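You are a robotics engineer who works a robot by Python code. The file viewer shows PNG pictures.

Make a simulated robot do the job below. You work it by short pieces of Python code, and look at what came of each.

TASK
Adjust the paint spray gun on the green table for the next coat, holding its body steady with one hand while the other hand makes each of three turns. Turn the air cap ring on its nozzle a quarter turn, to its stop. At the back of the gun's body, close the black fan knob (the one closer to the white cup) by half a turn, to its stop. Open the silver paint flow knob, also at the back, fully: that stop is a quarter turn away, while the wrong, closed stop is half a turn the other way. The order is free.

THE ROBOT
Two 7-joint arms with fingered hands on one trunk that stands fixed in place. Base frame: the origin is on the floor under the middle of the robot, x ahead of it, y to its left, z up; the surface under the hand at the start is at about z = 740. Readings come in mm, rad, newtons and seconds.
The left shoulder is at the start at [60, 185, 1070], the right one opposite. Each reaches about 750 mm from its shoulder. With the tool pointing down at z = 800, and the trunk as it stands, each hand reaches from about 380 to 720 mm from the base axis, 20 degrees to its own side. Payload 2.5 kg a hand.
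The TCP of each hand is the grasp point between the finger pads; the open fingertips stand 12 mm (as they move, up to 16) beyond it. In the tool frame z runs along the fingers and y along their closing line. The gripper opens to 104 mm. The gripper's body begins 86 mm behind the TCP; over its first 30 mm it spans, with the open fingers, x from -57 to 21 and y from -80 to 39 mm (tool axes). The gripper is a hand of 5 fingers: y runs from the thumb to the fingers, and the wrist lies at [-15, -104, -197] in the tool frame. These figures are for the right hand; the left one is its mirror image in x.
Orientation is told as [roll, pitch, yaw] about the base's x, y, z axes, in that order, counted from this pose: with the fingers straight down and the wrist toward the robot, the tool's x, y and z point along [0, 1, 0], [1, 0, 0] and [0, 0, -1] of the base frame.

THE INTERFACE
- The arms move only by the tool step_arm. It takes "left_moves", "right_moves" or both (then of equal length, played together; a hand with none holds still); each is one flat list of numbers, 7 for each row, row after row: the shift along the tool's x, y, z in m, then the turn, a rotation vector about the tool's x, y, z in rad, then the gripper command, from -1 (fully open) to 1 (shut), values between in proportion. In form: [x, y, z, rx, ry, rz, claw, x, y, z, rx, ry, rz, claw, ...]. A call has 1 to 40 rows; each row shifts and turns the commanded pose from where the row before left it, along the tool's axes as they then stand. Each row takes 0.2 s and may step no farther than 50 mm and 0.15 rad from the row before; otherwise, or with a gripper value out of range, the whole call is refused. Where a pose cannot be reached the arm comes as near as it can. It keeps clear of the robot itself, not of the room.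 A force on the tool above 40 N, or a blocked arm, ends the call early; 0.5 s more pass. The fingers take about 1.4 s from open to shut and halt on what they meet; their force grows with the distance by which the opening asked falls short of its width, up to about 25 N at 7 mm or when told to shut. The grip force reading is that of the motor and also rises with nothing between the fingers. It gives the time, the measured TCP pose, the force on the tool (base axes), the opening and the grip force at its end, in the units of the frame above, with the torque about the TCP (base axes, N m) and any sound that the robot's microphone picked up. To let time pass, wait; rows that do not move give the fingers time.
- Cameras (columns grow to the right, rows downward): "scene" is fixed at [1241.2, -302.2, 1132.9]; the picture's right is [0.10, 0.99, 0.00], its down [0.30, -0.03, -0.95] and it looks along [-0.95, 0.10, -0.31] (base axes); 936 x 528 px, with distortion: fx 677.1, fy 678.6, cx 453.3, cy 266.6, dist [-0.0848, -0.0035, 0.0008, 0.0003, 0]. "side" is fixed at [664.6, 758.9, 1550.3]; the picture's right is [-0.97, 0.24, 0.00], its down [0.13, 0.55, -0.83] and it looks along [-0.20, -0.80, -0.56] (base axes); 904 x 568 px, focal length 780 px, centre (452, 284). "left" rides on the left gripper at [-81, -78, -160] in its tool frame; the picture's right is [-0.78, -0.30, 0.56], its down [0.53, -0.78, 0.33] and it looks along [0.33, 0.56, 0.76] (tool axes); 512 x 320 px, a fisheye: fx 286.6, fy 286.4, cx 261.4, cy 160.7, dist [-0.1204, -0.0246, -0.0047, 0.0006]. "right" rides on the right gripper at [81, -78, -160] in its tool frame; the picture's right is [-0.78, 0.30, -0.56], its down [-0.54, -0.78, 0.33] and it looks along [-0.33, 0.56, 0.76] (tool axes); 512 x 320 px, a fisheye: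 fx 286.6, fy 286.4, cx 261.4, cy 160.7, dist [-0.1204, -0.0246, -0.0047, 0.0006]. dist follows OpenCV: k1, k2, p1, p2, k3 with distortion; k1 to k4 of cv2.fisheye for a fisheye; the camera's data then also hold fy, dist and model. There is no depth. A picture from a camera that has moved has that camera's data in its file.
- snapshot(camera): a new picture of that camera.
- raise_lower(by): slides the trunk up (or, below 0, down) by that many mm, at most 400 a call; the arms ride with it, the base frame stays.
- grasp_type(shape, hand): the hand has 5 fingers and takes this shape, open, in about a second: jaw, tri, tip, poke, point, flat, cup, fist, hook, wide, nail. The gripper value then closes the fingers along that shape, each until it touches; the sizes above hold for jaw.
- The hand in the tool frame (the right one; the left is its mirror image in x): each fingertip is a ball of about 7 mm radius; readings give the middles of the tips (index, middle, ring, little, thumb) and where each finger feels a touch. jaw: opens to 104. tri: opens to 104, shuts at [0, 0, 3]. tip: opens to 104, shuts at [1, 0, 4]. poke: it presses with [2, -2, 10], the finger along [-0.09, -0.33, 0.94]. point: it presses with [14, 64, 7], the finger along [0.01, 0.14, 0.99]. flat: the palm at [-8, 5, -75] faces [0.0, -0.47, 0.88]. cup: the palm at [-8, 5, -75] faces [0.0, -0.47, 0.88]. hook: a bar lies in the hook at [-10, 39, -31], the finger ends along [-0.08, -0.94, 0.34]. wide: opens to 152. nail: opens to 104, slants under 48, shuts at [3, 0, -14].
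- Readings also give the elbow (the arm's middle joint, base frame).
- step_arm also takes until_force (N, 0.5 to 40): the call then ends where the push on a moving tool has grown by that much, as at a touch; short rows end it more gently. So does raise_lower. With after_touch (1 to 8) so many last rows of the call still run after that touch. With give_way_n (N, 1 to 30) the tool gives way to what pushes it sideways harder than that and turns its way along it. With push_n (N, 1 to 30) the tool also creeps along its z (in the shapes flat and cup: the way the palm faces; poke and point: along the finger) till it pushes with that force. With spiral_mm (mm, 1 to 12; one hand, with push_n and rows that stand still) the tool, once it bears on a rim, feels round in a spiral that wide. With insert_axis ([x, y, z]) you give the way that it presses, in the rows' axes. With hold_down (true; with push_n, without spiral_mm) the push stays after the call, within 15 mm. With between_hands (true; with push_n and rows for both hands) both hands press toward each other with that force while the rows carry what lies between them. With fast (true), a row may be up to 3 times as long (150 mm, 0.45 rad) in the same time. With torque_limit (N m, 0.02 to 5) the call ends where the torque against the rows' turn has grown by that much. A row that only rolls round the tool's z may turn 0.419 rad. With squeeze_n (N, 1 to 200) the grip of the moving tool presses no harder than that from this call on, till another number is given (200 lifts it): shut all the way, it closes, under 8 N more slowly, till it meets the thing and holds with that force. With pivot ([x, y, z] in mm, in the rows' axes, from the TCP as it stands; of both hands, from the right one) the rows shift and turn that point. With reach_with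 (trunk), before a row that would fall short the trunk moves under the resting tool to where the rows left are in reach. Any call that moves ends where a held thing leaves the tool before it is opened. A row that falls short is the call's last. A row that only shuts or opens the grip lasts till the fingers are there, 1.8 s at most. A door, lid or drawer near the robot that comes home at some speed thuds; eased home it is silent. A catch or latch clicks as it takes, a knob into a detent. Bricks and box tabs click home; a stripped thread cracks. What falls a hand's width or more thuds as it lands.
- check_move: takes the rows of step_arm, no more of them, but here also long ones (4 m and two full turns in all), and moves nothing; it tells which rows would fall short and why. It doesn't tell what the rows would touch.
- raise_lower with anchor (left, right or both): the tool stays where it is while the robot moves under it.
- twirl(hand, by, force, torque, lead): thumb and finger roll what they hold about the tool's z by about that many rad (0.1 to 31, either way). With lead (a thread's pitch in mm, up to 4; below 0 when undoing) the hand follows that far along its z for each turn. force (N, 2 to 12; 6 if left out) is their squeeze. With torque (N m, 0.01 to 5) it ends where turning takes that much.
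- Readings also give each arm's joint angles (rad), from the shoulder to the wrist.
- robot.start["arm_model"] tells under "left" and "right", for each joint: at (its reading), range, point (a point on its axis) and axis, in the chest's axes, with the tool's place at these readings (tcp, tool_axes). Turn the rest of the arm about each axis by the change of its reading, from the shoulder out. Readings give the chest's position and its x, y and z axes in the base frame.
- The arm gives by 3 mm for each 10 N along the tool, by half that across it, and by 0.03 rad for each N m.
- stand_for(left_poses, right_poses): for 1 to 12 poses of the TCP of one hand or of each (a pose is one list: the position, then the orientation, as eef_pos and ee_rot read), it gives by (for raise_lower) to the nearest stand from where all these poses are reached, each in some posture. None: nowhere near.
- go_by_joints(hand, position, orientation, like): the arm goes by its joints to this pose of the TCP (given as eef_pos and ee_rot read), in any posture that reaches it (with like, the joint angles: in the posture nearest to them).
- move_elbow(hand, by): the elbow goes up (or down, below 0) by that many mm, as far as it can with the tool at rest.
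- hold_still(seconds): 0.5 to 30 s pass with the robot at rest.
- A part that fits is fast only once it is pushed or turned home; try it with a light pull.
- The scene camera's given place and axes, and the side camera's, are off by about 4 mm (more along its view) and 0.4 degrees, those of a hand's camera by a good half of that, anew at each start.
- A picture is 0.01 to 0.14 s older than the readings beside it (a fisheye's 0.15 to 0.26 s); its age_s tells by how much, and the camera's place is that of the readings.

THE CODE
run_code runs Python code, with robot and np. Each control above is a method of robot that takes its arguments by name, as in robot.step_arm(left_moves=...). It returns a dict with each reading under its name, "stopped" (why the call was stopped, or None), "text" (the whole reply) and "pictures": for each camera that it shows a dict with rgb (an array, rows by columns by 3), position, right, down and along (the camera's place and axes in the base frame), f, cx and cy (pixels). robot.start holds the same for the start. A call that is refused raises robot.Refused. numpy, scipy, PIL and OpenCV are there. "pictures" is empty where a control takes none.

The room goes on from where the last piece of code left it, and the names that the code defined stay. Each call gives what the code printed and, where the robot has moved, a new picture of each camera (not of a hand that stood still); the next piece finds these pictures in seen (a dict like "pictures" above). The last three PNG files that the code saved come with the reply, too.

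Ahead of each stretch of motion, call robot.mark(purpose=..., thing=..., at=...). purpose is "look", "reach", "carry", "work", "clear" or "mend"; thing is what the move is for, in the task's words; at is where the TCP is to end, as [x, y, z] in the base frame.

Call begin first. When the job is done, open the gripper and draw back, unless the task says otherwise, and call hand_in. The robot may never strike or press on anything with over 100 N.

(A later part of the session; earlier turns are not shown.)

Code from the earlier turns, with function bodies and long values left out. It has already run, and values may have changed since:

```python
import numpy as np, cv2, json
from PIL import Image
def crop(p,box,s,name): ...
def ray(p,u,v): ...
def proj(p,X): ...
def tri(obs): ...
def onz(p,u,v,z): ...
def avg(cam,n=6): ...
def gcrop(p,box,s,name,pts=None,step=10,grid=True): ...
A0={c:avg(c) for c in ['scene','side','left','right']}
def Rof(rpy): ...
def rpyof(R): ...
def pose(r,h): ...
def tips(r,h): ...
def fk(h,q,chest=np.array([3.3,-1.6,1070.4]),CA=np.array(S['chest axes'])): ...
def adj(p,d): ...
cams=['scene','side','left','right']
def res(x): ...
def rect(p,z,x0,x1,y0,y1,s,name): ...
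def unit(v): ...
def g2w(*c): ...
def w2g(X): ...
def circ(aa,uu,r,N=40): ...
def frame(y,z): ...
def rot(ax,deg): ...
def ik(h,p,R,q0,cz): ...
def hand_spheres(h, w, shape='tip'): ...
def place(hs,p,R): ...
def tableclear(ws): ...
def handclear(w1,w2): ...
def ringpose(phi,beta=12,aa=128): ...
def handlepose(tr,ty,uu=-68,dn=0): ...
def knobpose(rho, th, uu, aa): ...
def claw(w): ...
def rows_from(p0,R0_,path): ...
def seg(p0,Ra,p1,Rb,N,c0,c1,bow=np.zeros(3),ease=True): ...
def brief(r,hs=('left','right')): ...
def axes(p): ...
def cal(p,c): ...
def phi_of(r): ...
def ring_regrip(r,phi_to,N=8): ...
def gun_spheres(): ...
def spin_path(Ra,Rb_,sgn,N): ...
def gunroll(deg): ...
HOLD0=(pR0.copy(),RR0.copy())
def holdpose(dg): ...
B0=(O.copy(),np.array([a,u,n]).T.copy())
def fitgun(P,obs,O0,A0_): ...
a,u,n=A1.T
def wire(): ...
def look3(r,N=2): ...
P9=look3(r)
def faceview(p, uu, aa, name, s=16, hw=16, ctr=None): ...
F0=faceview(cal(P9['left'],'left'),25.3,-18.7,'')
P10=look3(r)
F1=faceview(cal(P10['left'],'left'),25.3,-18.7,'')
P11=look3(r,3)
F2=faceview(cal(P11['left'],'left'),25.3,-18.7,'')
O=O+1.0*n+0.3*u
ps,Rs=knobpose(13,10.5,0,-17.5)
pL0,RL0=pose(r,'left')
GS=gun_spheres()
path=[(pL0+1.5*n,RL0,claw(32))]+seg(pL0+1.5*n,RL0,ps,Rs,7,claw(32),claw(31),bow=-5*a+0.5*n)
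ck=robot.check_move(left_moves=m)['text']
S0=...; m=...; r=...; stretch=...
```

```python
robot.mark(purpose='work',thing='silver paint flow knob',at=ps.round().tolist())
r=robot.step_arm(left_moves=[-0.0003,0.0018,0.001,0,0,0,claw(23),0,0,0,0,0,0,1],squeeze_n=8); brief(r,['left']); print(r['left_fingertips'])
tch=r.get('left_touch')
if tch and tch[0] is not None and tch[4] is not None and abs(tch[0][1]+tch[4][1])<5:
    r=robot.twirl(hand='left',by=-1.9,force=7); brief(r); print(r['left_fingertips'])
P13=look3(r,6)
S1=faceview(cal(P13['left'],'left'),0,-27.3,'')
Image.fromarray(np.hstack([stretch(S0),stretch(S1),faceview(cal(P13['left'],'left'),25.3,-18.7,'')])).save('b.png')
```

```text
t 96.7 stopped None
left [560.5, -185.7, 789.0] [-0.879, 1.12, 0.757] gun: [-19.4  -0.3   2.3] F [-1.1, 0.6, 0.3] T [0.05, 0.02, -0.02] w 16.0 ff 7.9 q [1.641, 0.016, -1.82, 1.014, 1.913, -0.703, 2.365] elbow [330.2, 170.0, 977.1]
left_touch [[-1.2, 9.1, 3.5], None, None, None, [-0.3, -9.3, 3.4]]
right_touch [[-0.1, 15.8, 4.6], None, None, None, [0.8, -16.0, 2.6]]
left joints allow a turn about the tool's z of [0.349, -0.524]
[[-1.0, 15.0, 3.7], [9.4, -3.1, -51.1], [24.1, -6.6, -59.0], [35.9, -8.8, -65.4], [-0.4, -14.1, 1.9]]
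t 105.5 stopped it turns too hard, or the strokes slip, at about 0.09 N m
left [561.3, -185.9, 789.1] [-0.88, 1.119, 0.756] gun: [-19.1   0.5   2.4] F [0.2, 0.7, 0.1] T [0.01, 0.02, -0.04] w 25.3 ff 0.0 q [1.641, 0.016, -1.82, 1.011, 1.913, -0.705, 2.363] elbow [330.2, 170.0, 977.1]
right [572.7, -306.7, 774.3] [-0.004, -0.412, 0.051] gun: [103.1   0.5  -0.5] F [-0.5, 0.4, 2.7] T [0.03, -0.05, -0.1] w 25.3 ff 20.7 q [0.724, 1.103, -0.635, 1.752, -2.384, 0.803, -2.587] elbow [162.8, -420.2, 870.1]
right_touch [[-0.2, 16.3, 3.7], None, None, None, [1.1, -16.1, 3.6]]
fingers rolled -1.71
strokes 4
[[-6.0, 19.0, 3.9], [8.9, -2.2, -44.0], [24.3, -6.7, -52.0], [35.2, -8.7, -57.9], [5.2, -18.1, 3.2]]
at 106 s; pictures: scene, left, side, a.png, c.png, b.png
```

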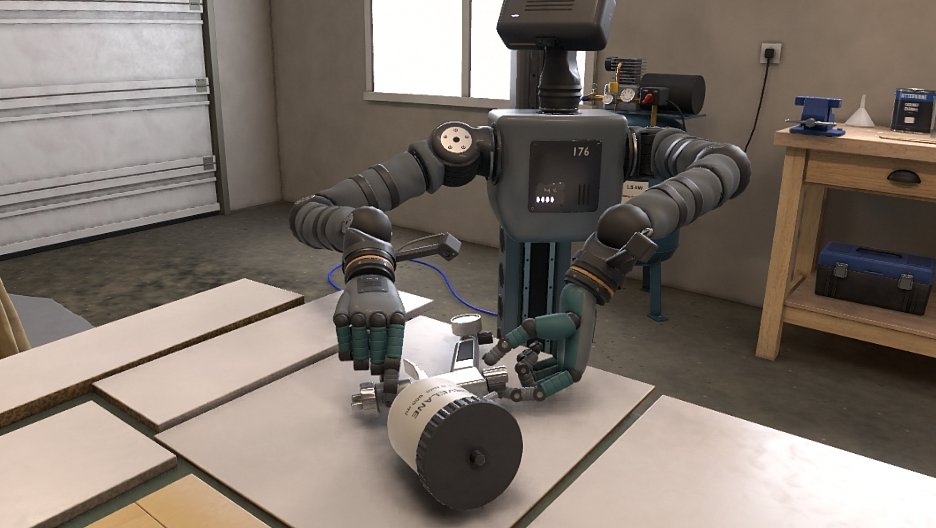

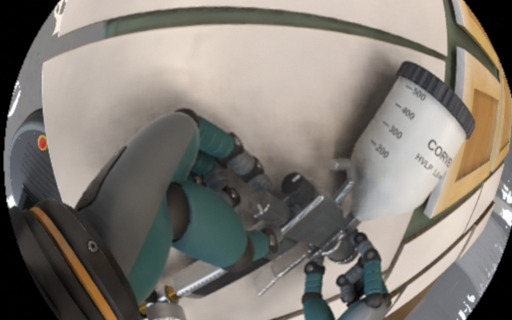

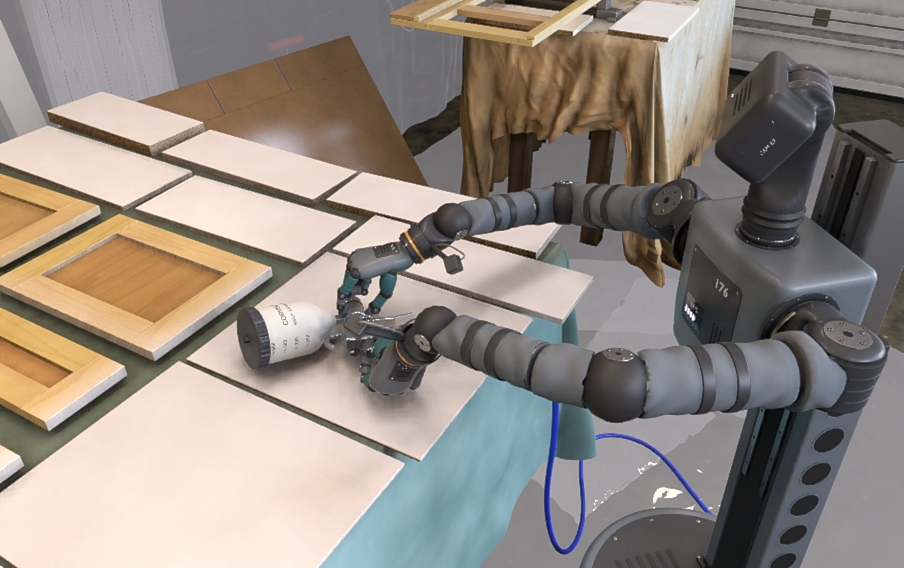

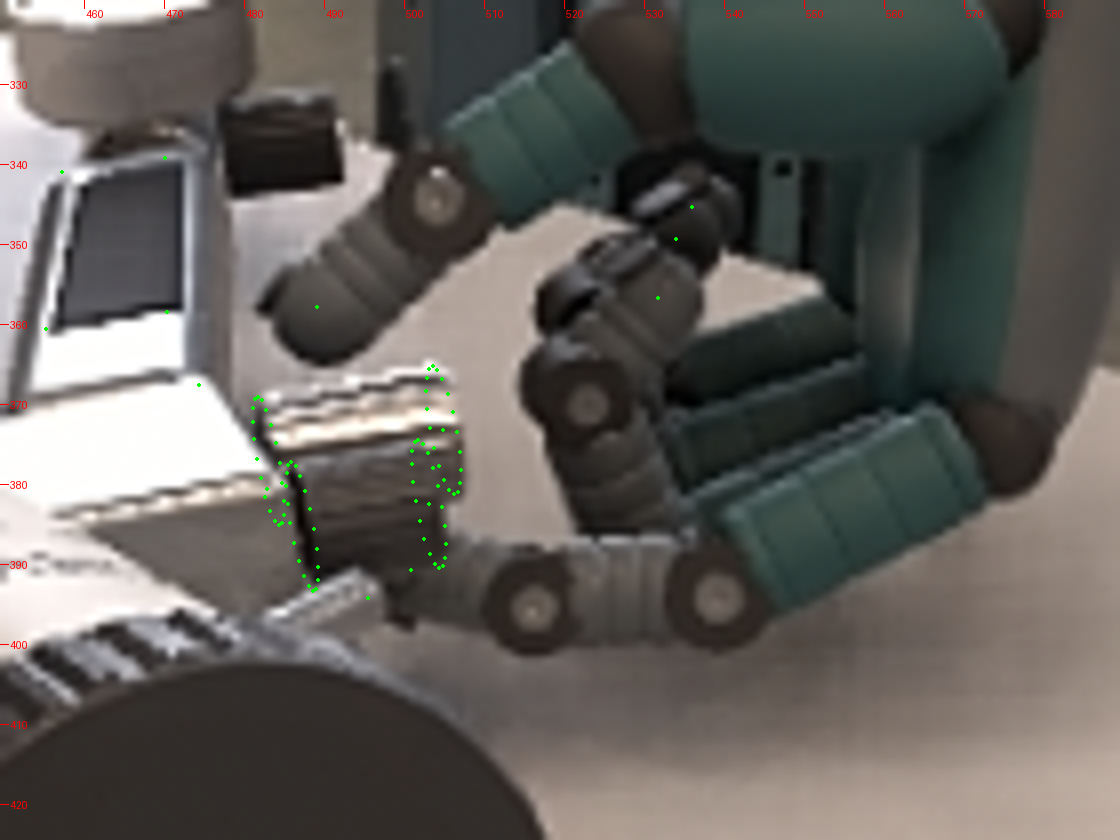

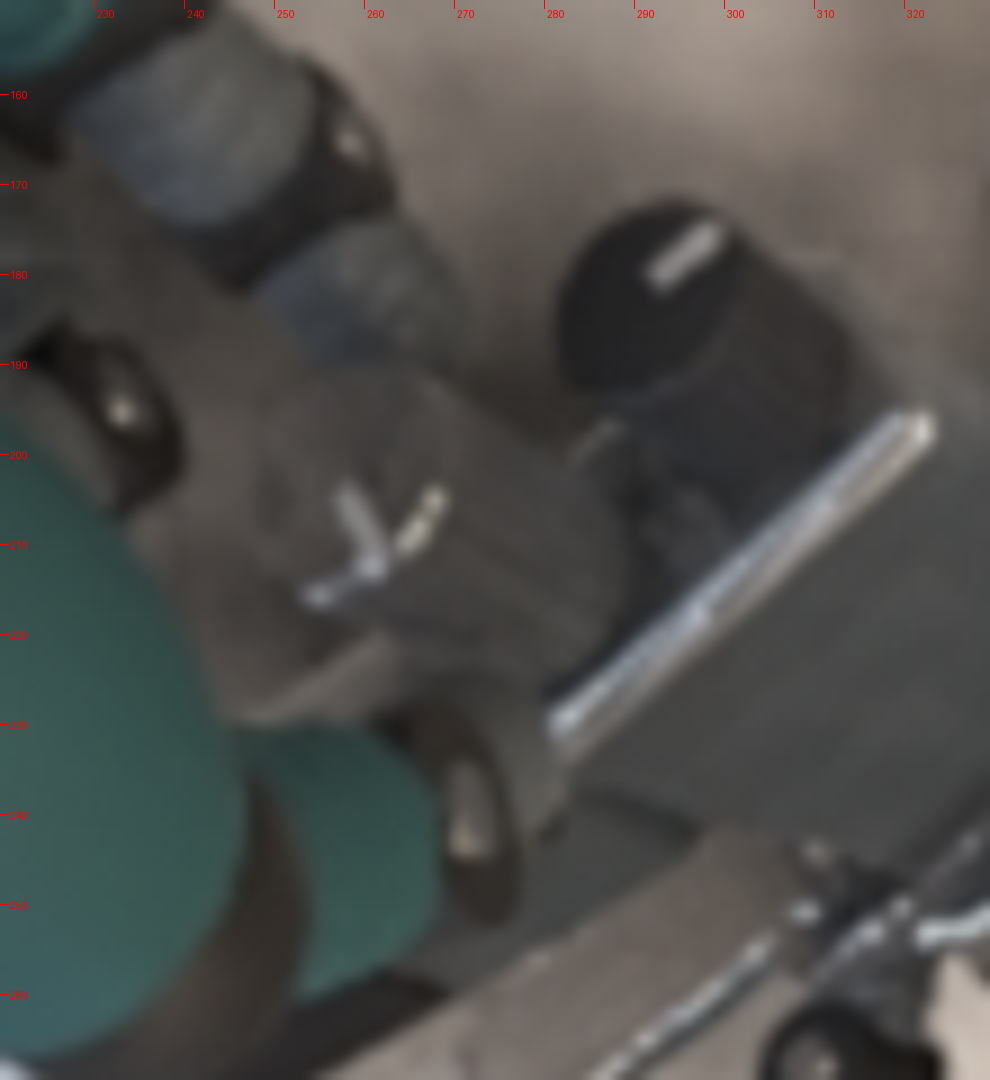

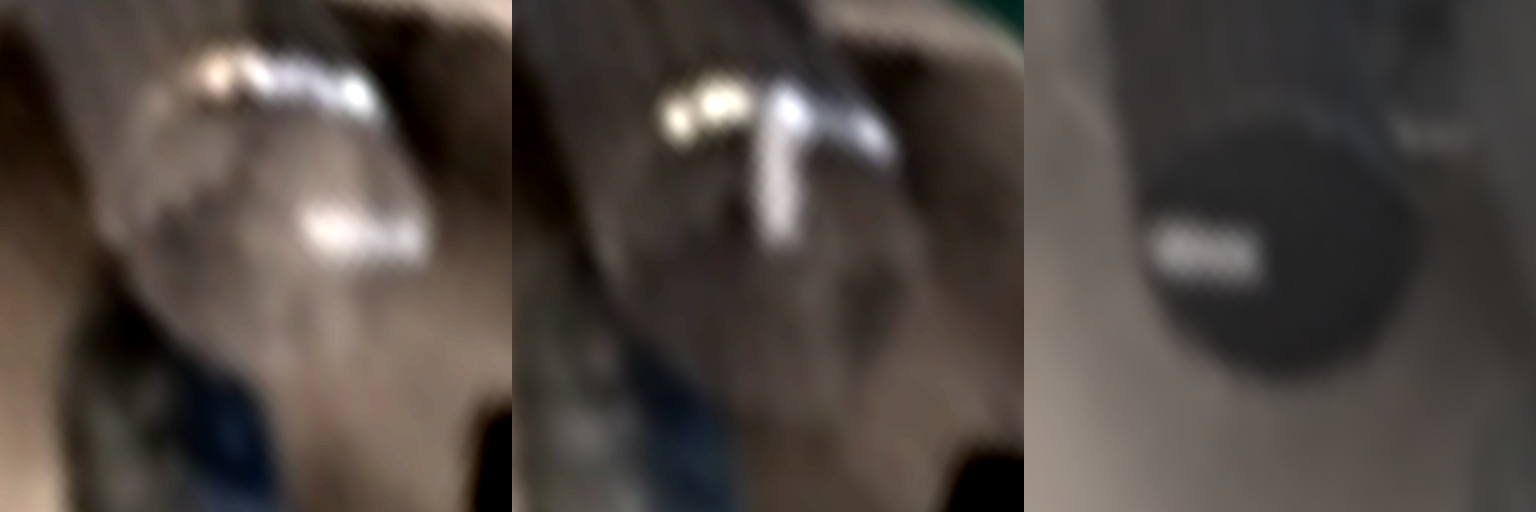

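```python
pL0,RL0=pose(r,'left')
pback=pL0-42*RL0[:,2]; pend=pback+np.array([-35,55,85])
pathL=[(pL0,RL0,claw(32))]+seg(pL0,RL0,pback,RL0,4,claw(32),claw(32),ease=False)
tail=seg(pback,RL0,pend,RL0,11,0,0)
pathL+=[(p,R,claw(min(104,32+9*max(0,i-2)))) for i,(p,R,c) in enumerate(tail)]
print([(tableclear(place(hand_spheres('left',52*(1-c)),p,R))[1],handclear(place(hand_spheres('left',52*(1-c)),p,R),GS)[0]) for p,R,c in pathL])
back=[holdpose(dg)+(1,) for dg in np.linspace(9,0,10)]
pathR=[back[0]]*5+back[1:]+[back[-1]]*2
mL=rows_from(pL0,RL0,pathL); mR=rows_from(*back[0][:2],pathR); print(len(mL)//7,len(mR)//7,back[-1][0],HOLD0[0],back[0][0])
ck=robot.check_move(left_moves=mL,right_moves=mR)['text']; print(ck)
if ck.startswith('every row'):
    robot.mark(purpose='clear',thing='silver paint flow knob (left hand); spray gun eased back flat (right hand)',at=pend.round().tolist())
    r=robot.step_arm(left_moves=mL,right_moves=mR); brief(r)
    O=B0[0].copy(); a,u,n=B0[1].T
    P14={c:avg(c,3) for c in cams}
    gcrop(cal(P14['scene'],'scene'),(330,305,540,525),6,'a.png',pts=wire())
    gcrop(cal(P14['right'],'right'),(60,50,340,300),5,'b.png',pts=wire())
```

```text
[(np.float64(11.6), np.float64(5.1)), (np.float64(14.5), np.float64(5.0)), (np.float64(17.4), np.float64(9.7)), (np.float64(20.4), np.float64(17.1)), (np.float64(23.3), np.float64(25.9)), (np.float64(28.1), np.float64(28.3)), (np.float64(34.7), np.float64(32.6)), (np.float64(42.6), np.float64(39.0)), (np.float64(51.5), np.float64(47.2)), (np.float64(57.7), np.float64(56.1)), (np.float64(63.3), np.float64(65.3)), (np.float64(68.7), np.float64(74.5)), (np.float64(73.5), np.float64(83.1)), (np.float64(77.4), np.float64(90.8)), (np.float64(79.9), np.float64(97.1)), (np.float64(80.7), np.float64(101.6))]
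16 16 [ 572.  -303.3  788.8] [ 572.  -303.3  788.8] [ 571.4791 -308.7674  774.1736]
every row is in reach
left fingertips at the last pose, as now bent (base frame): [[533.0, -88.0, 867.0], [507.0, -49.0, 896.0], [491.0, -42.0, 896.0], [479.0, -36.0, 895.0], [511.0, -98.0, 898.0]]
right fingertips at the last pose, as now bent (base frame): [[592.0, -301.0, 791.0], [549.0, -310.0, 841.0], [546.0, -326.0, 847.0], [545.0, -338.0, 853.0], [554.0, -304.0, 776.0]]
t 109.3 stopped None
left [520.4, -90.8, 885.1] [-0.88, 1.121, 0.756] gun: [-126.5  -20.8   91.5] F [0.6, -0.9, -0.3] T [-0.01, 0.01, 0.02] w 92.1 ff 0.2 q [1.876, 0.429, -1.751, 1.51, 1.909, -0.836, 2.499] elbow [303.9, 278.9, 1033.7]
right [572.8, -302.2, 785.9] [-0.076, -0.377, 0.116] gun: [97.5  2.3 10.4] F [3.2, 4.1, -0.7] T [0.04, 0.04, -0.14] w 25.3 ff 20.3 q [0.806, 1.086, -0.667, 1.758, -2.351, 0.894, -2.672] elbow [169.5, -416.7, 876.3]
right_touch [[0.5, 15.9, 4.1], None, None, None, [-0.4, -17.0, 2.4]]
left joints allow a turn about the tool's z of [3.491, -1.222]
right joints allow a turn about the tool's z of [2.793, -0.175]
at 111 s; pictures: scene, right, left, side, a.png, b.png
```

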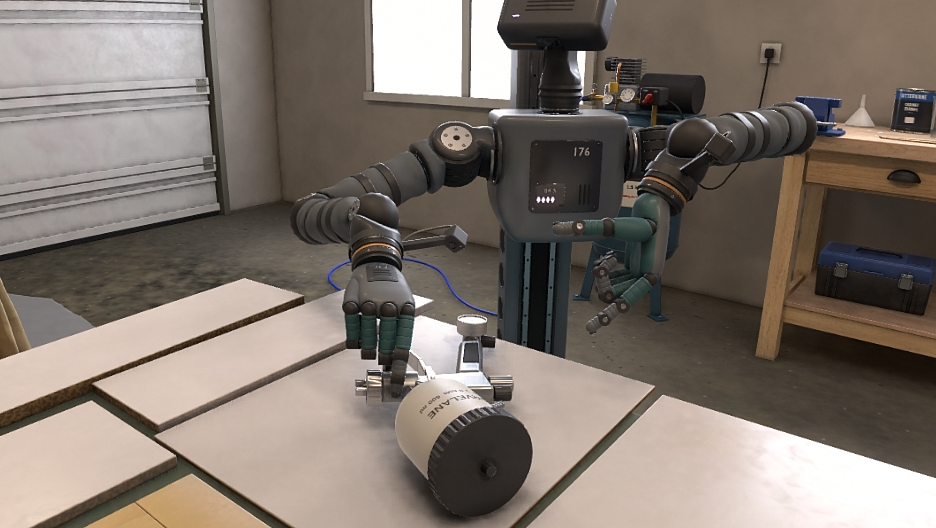

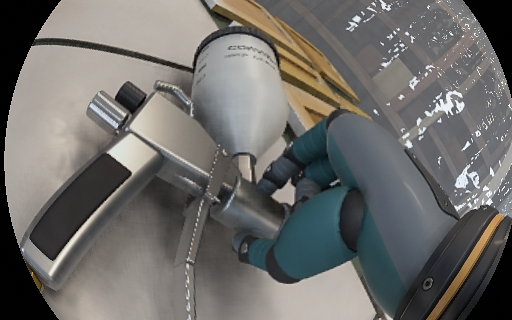

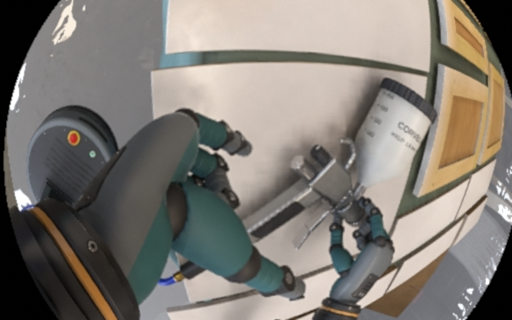

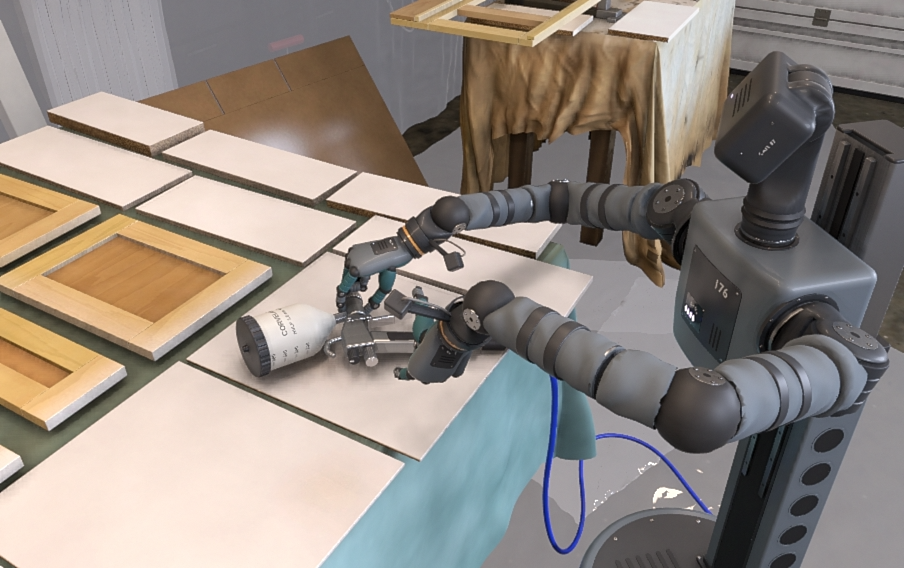

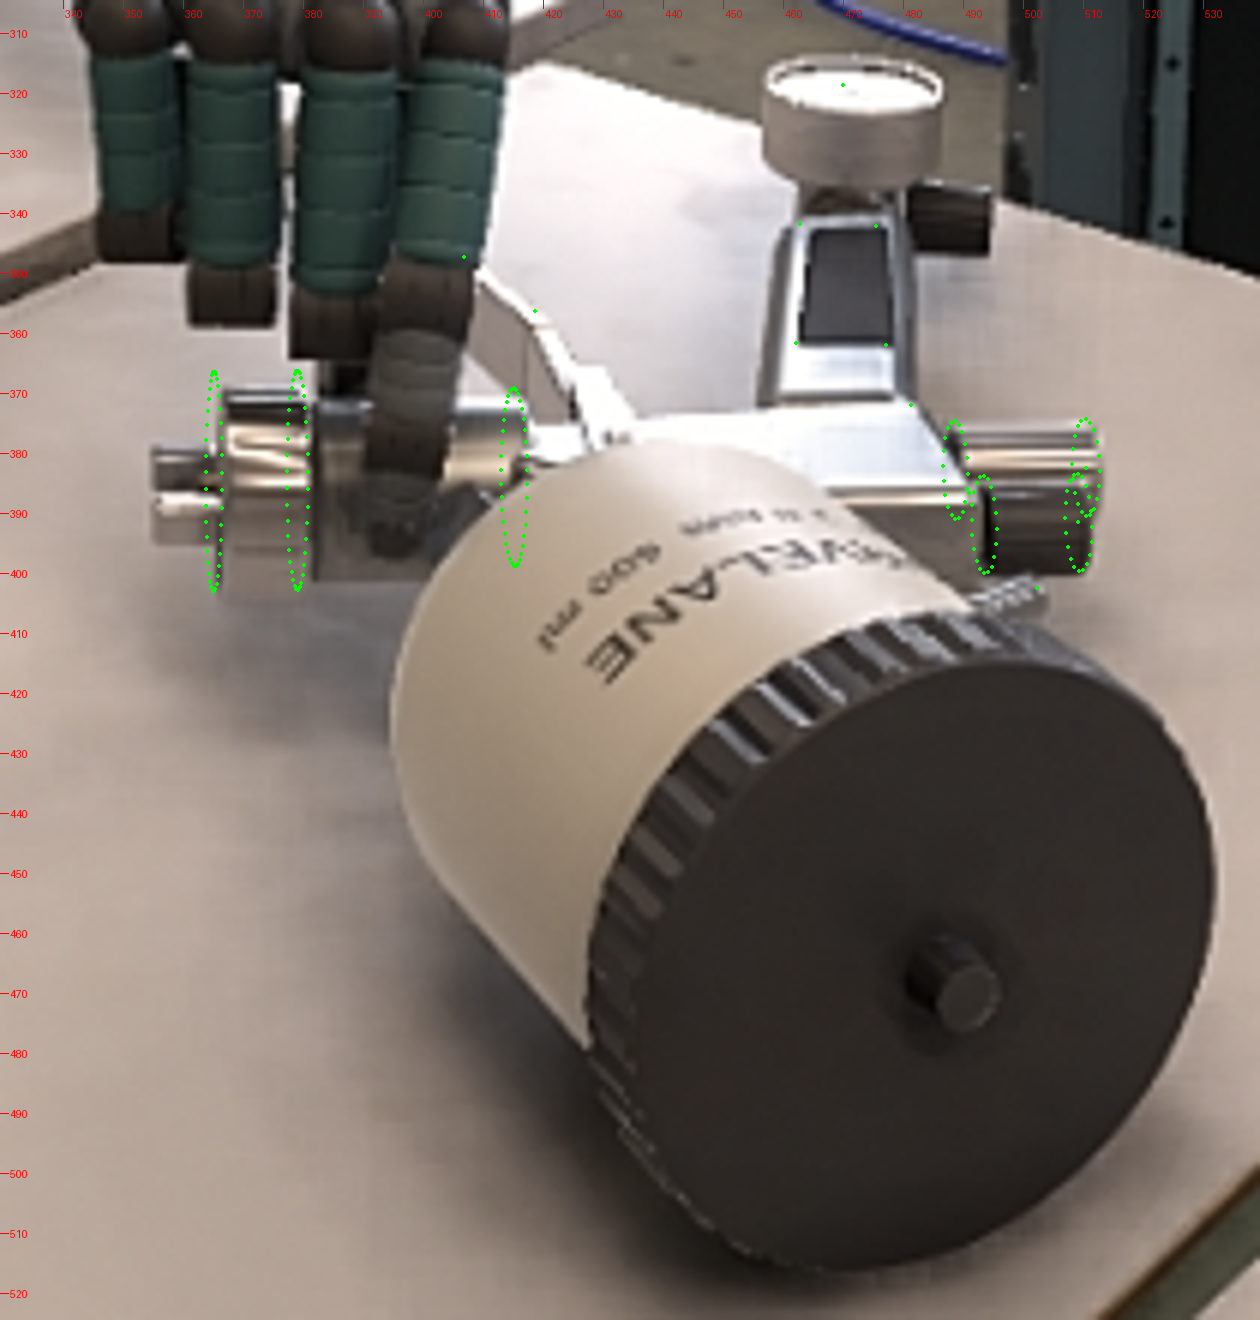

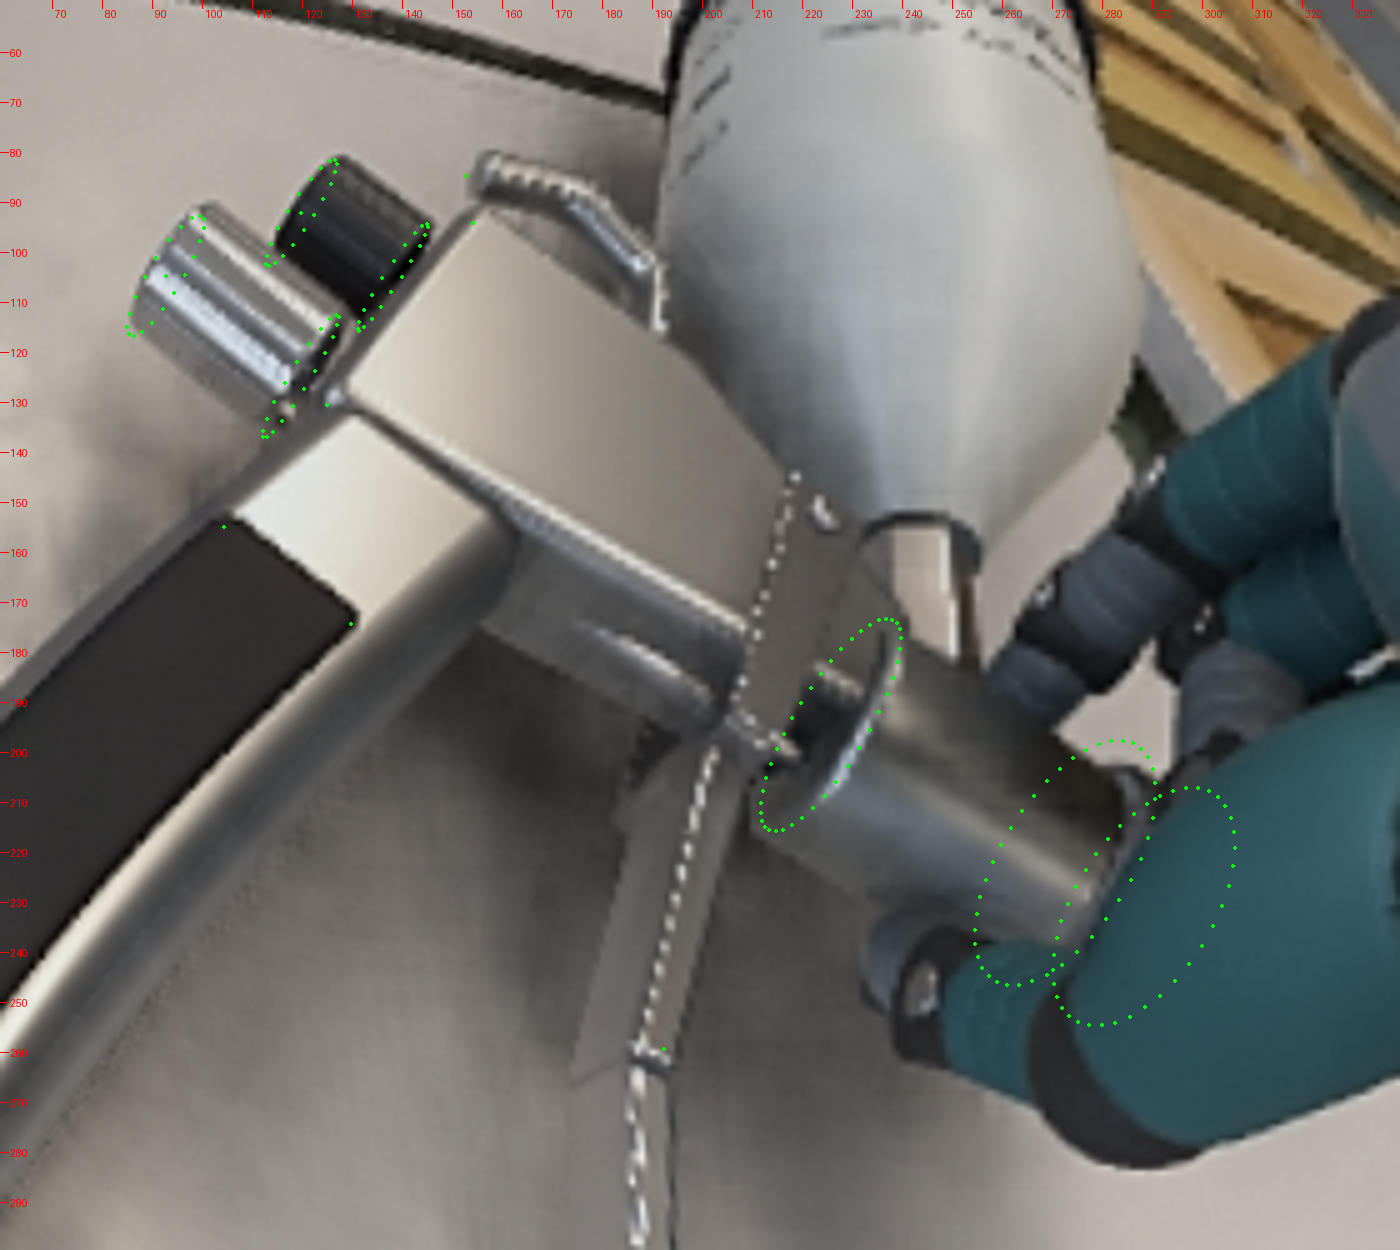

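```python
pR0,RR0=pose(r,'right')
p1=pR0-2*RR0[:,2]; p2=pR0-40*RR0[:,2]; p3=p2+np.array([-60,-25,60])
path=[(p1,RR0,claw(34)),(p1,RR0,claw(46))]+seg(p1,RR0,p2,RR0,4,claw(46),claw(48),ease=False)
path+=[(p,R,claw(min(104,50+9*i))) for i,(p,R,c) in enumerate(seg(p2,RR0,p3,RR0,8,0,0))]
m=rows_from(pR0,RR0,path)
ck=robot.check_move(right_moves=m)['text']; print(ck)
if ck.startswith('every row'):
    robot.mark(purpose='clear',thing="spray gun's body",at=p3.round().tolist())
    r=robot.step_arm(right_moves=m); brief(r)
    P15={c:avg(c,6) for c in cams}
    gcrop(cal(P15['scene'],'scene'),(340,305,530,425),7,'a.png',pts=wire())
    gcrop(P15['right'],(120,60,300,260),6,'b.png',grid=False)
    ims=[faceview(cal(A0['side'],'side'),12,-23,'',s=10,hw=28),faceview(cal(P15['side'],'side'),12,-23,'',s=10,hw=28),faceview(cal(P15['left'],'left'),12,-23,'',s=10,hw=28)]
    Image.fromarray(np.hstack(ims)).save('c.png')
```

```text
every row is in reach
right fingertips at the last pose, as now bent (base frame): [[517.0, -324.0, 888.0], [474.0, -333.0, 938.0], [471.0, -349.0, 944.0], [469.0, -361.0, 949.0], [479.0, -329.0, 873.0]]
t 117.3 stopped None
left [520.3, -90.9, 885.0] [-0.881, 1.119, 0.758] gun: [-102.8  -25.4  116.5] F [-0.4, 0.0, -0.1] T [0.0, 0.0, 0.01] w 91.9 ff 0.0 q [1.873, 0.429, -1.751, 1.504, 1.911, -0.838, 2.492] elbow [301.0, 279.9, 1032.3]
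right [497.5, -328.2, 883.2] [-0.078, -0.381, 0.118] gun: [130.7 -70.7 100.9] F [0.7, -1.1, 0.9] T [0.0, -0.02, 0.02] w 92.4 ff 0.0 q [0.866, 1.429, -0.529, 2.005, -2.012, 1.005, -2.672] elbow [110.5, -450.7, 939.5]
right joints allow a turn about the tool's z of [5.76, -0.175]
at 120 s; pictures: scene, right, side, a.png, b.png, c.png
```

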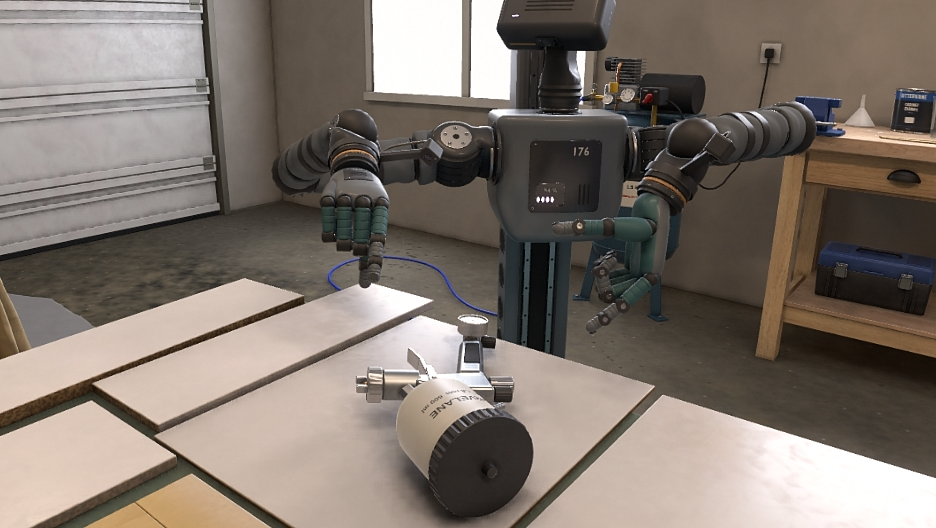

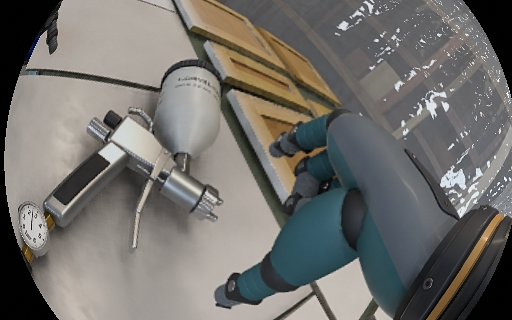

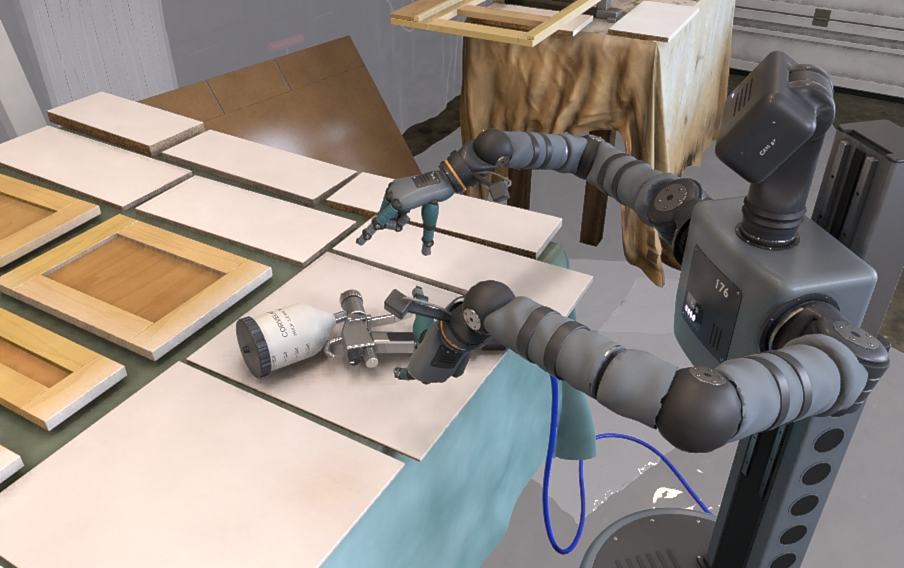

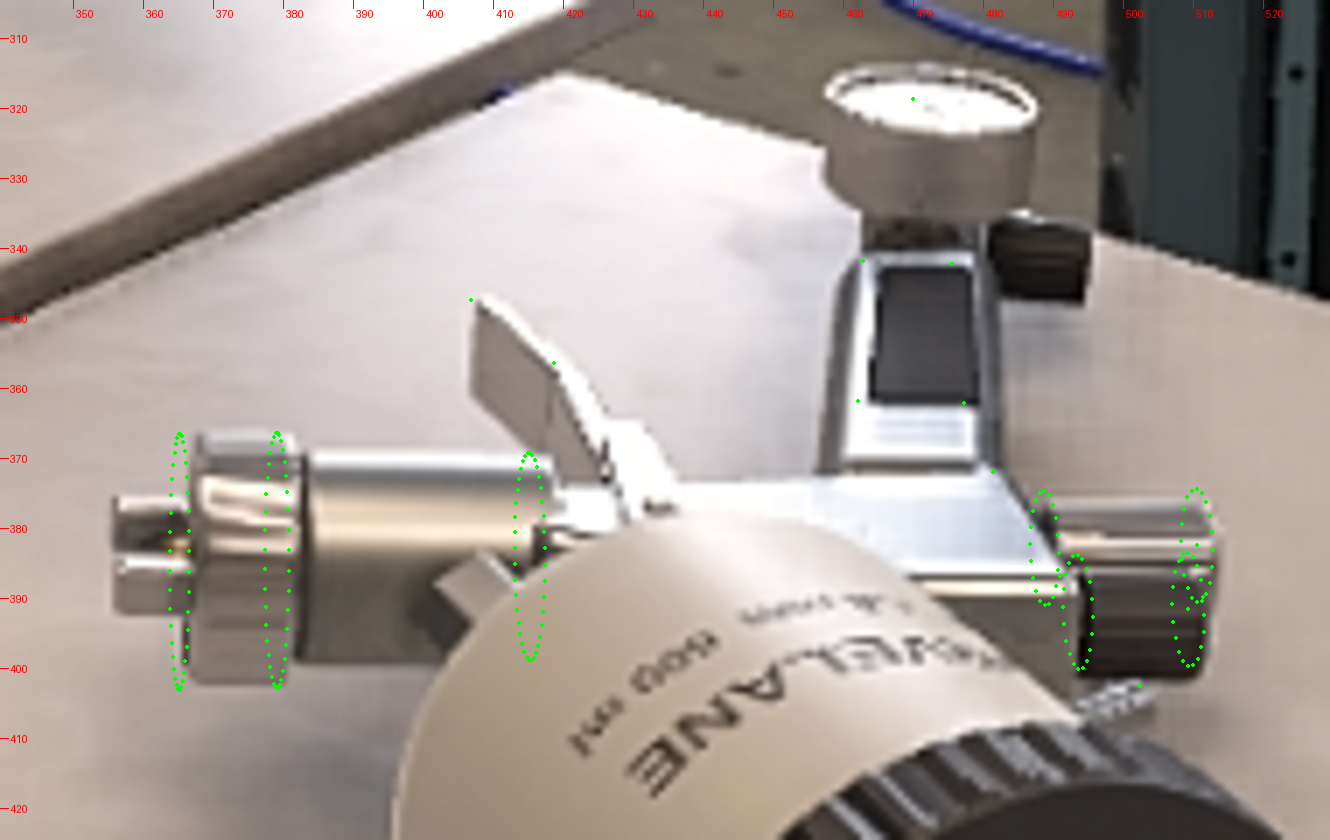

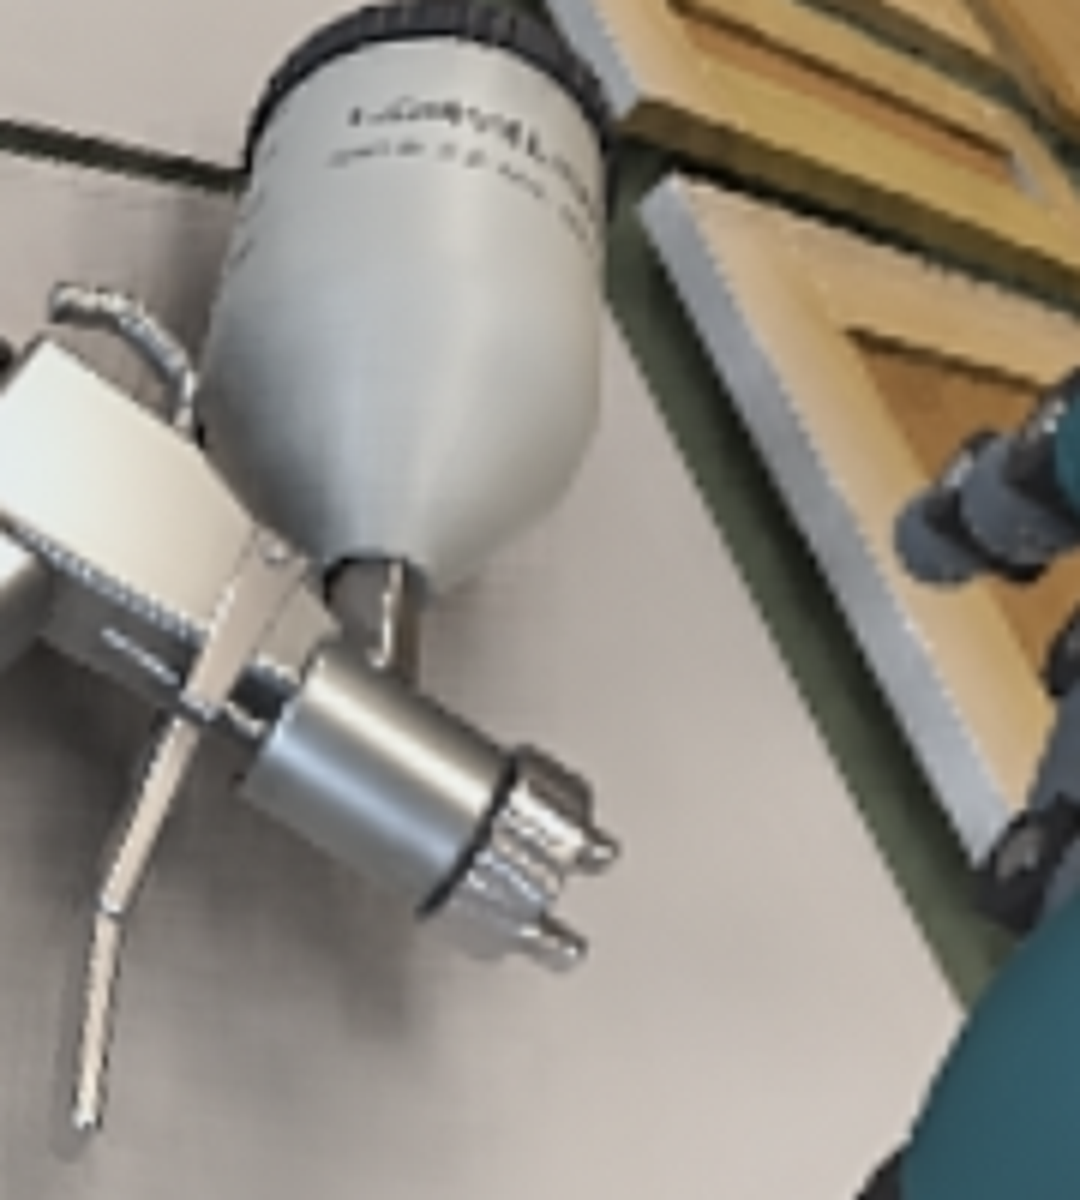

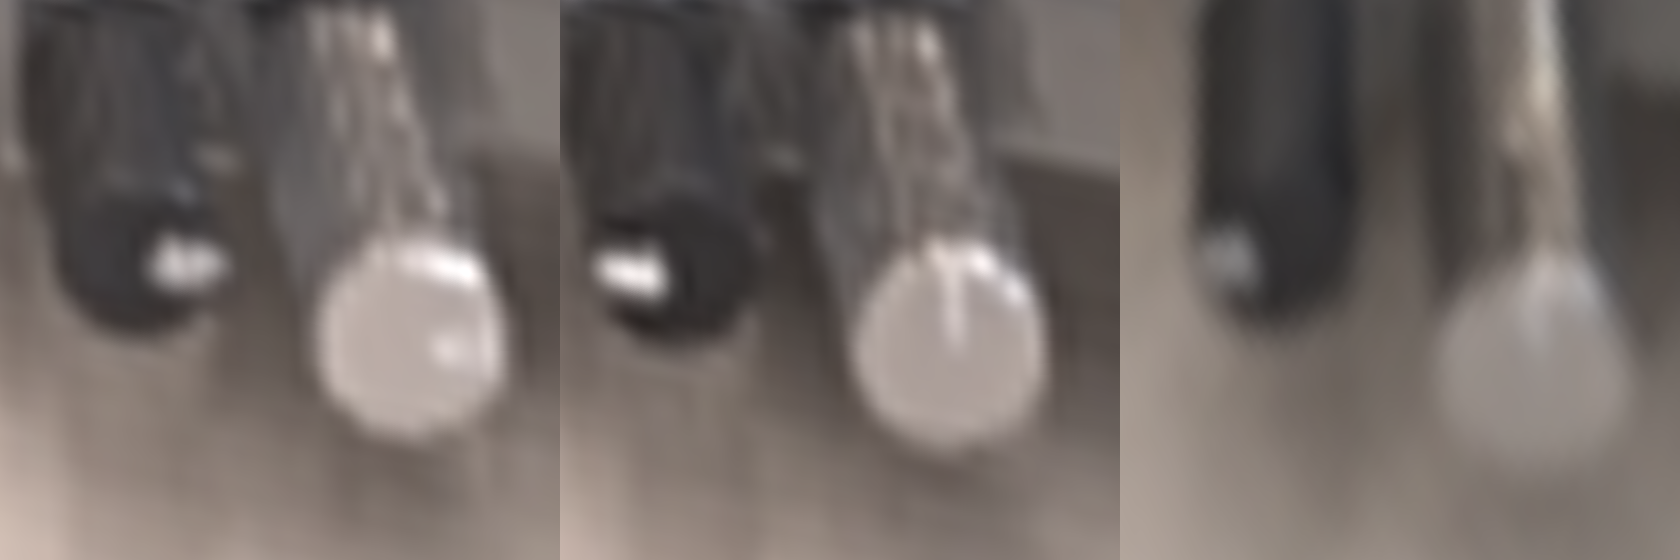

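Request:
hand_in()

```text
Handed in.
```

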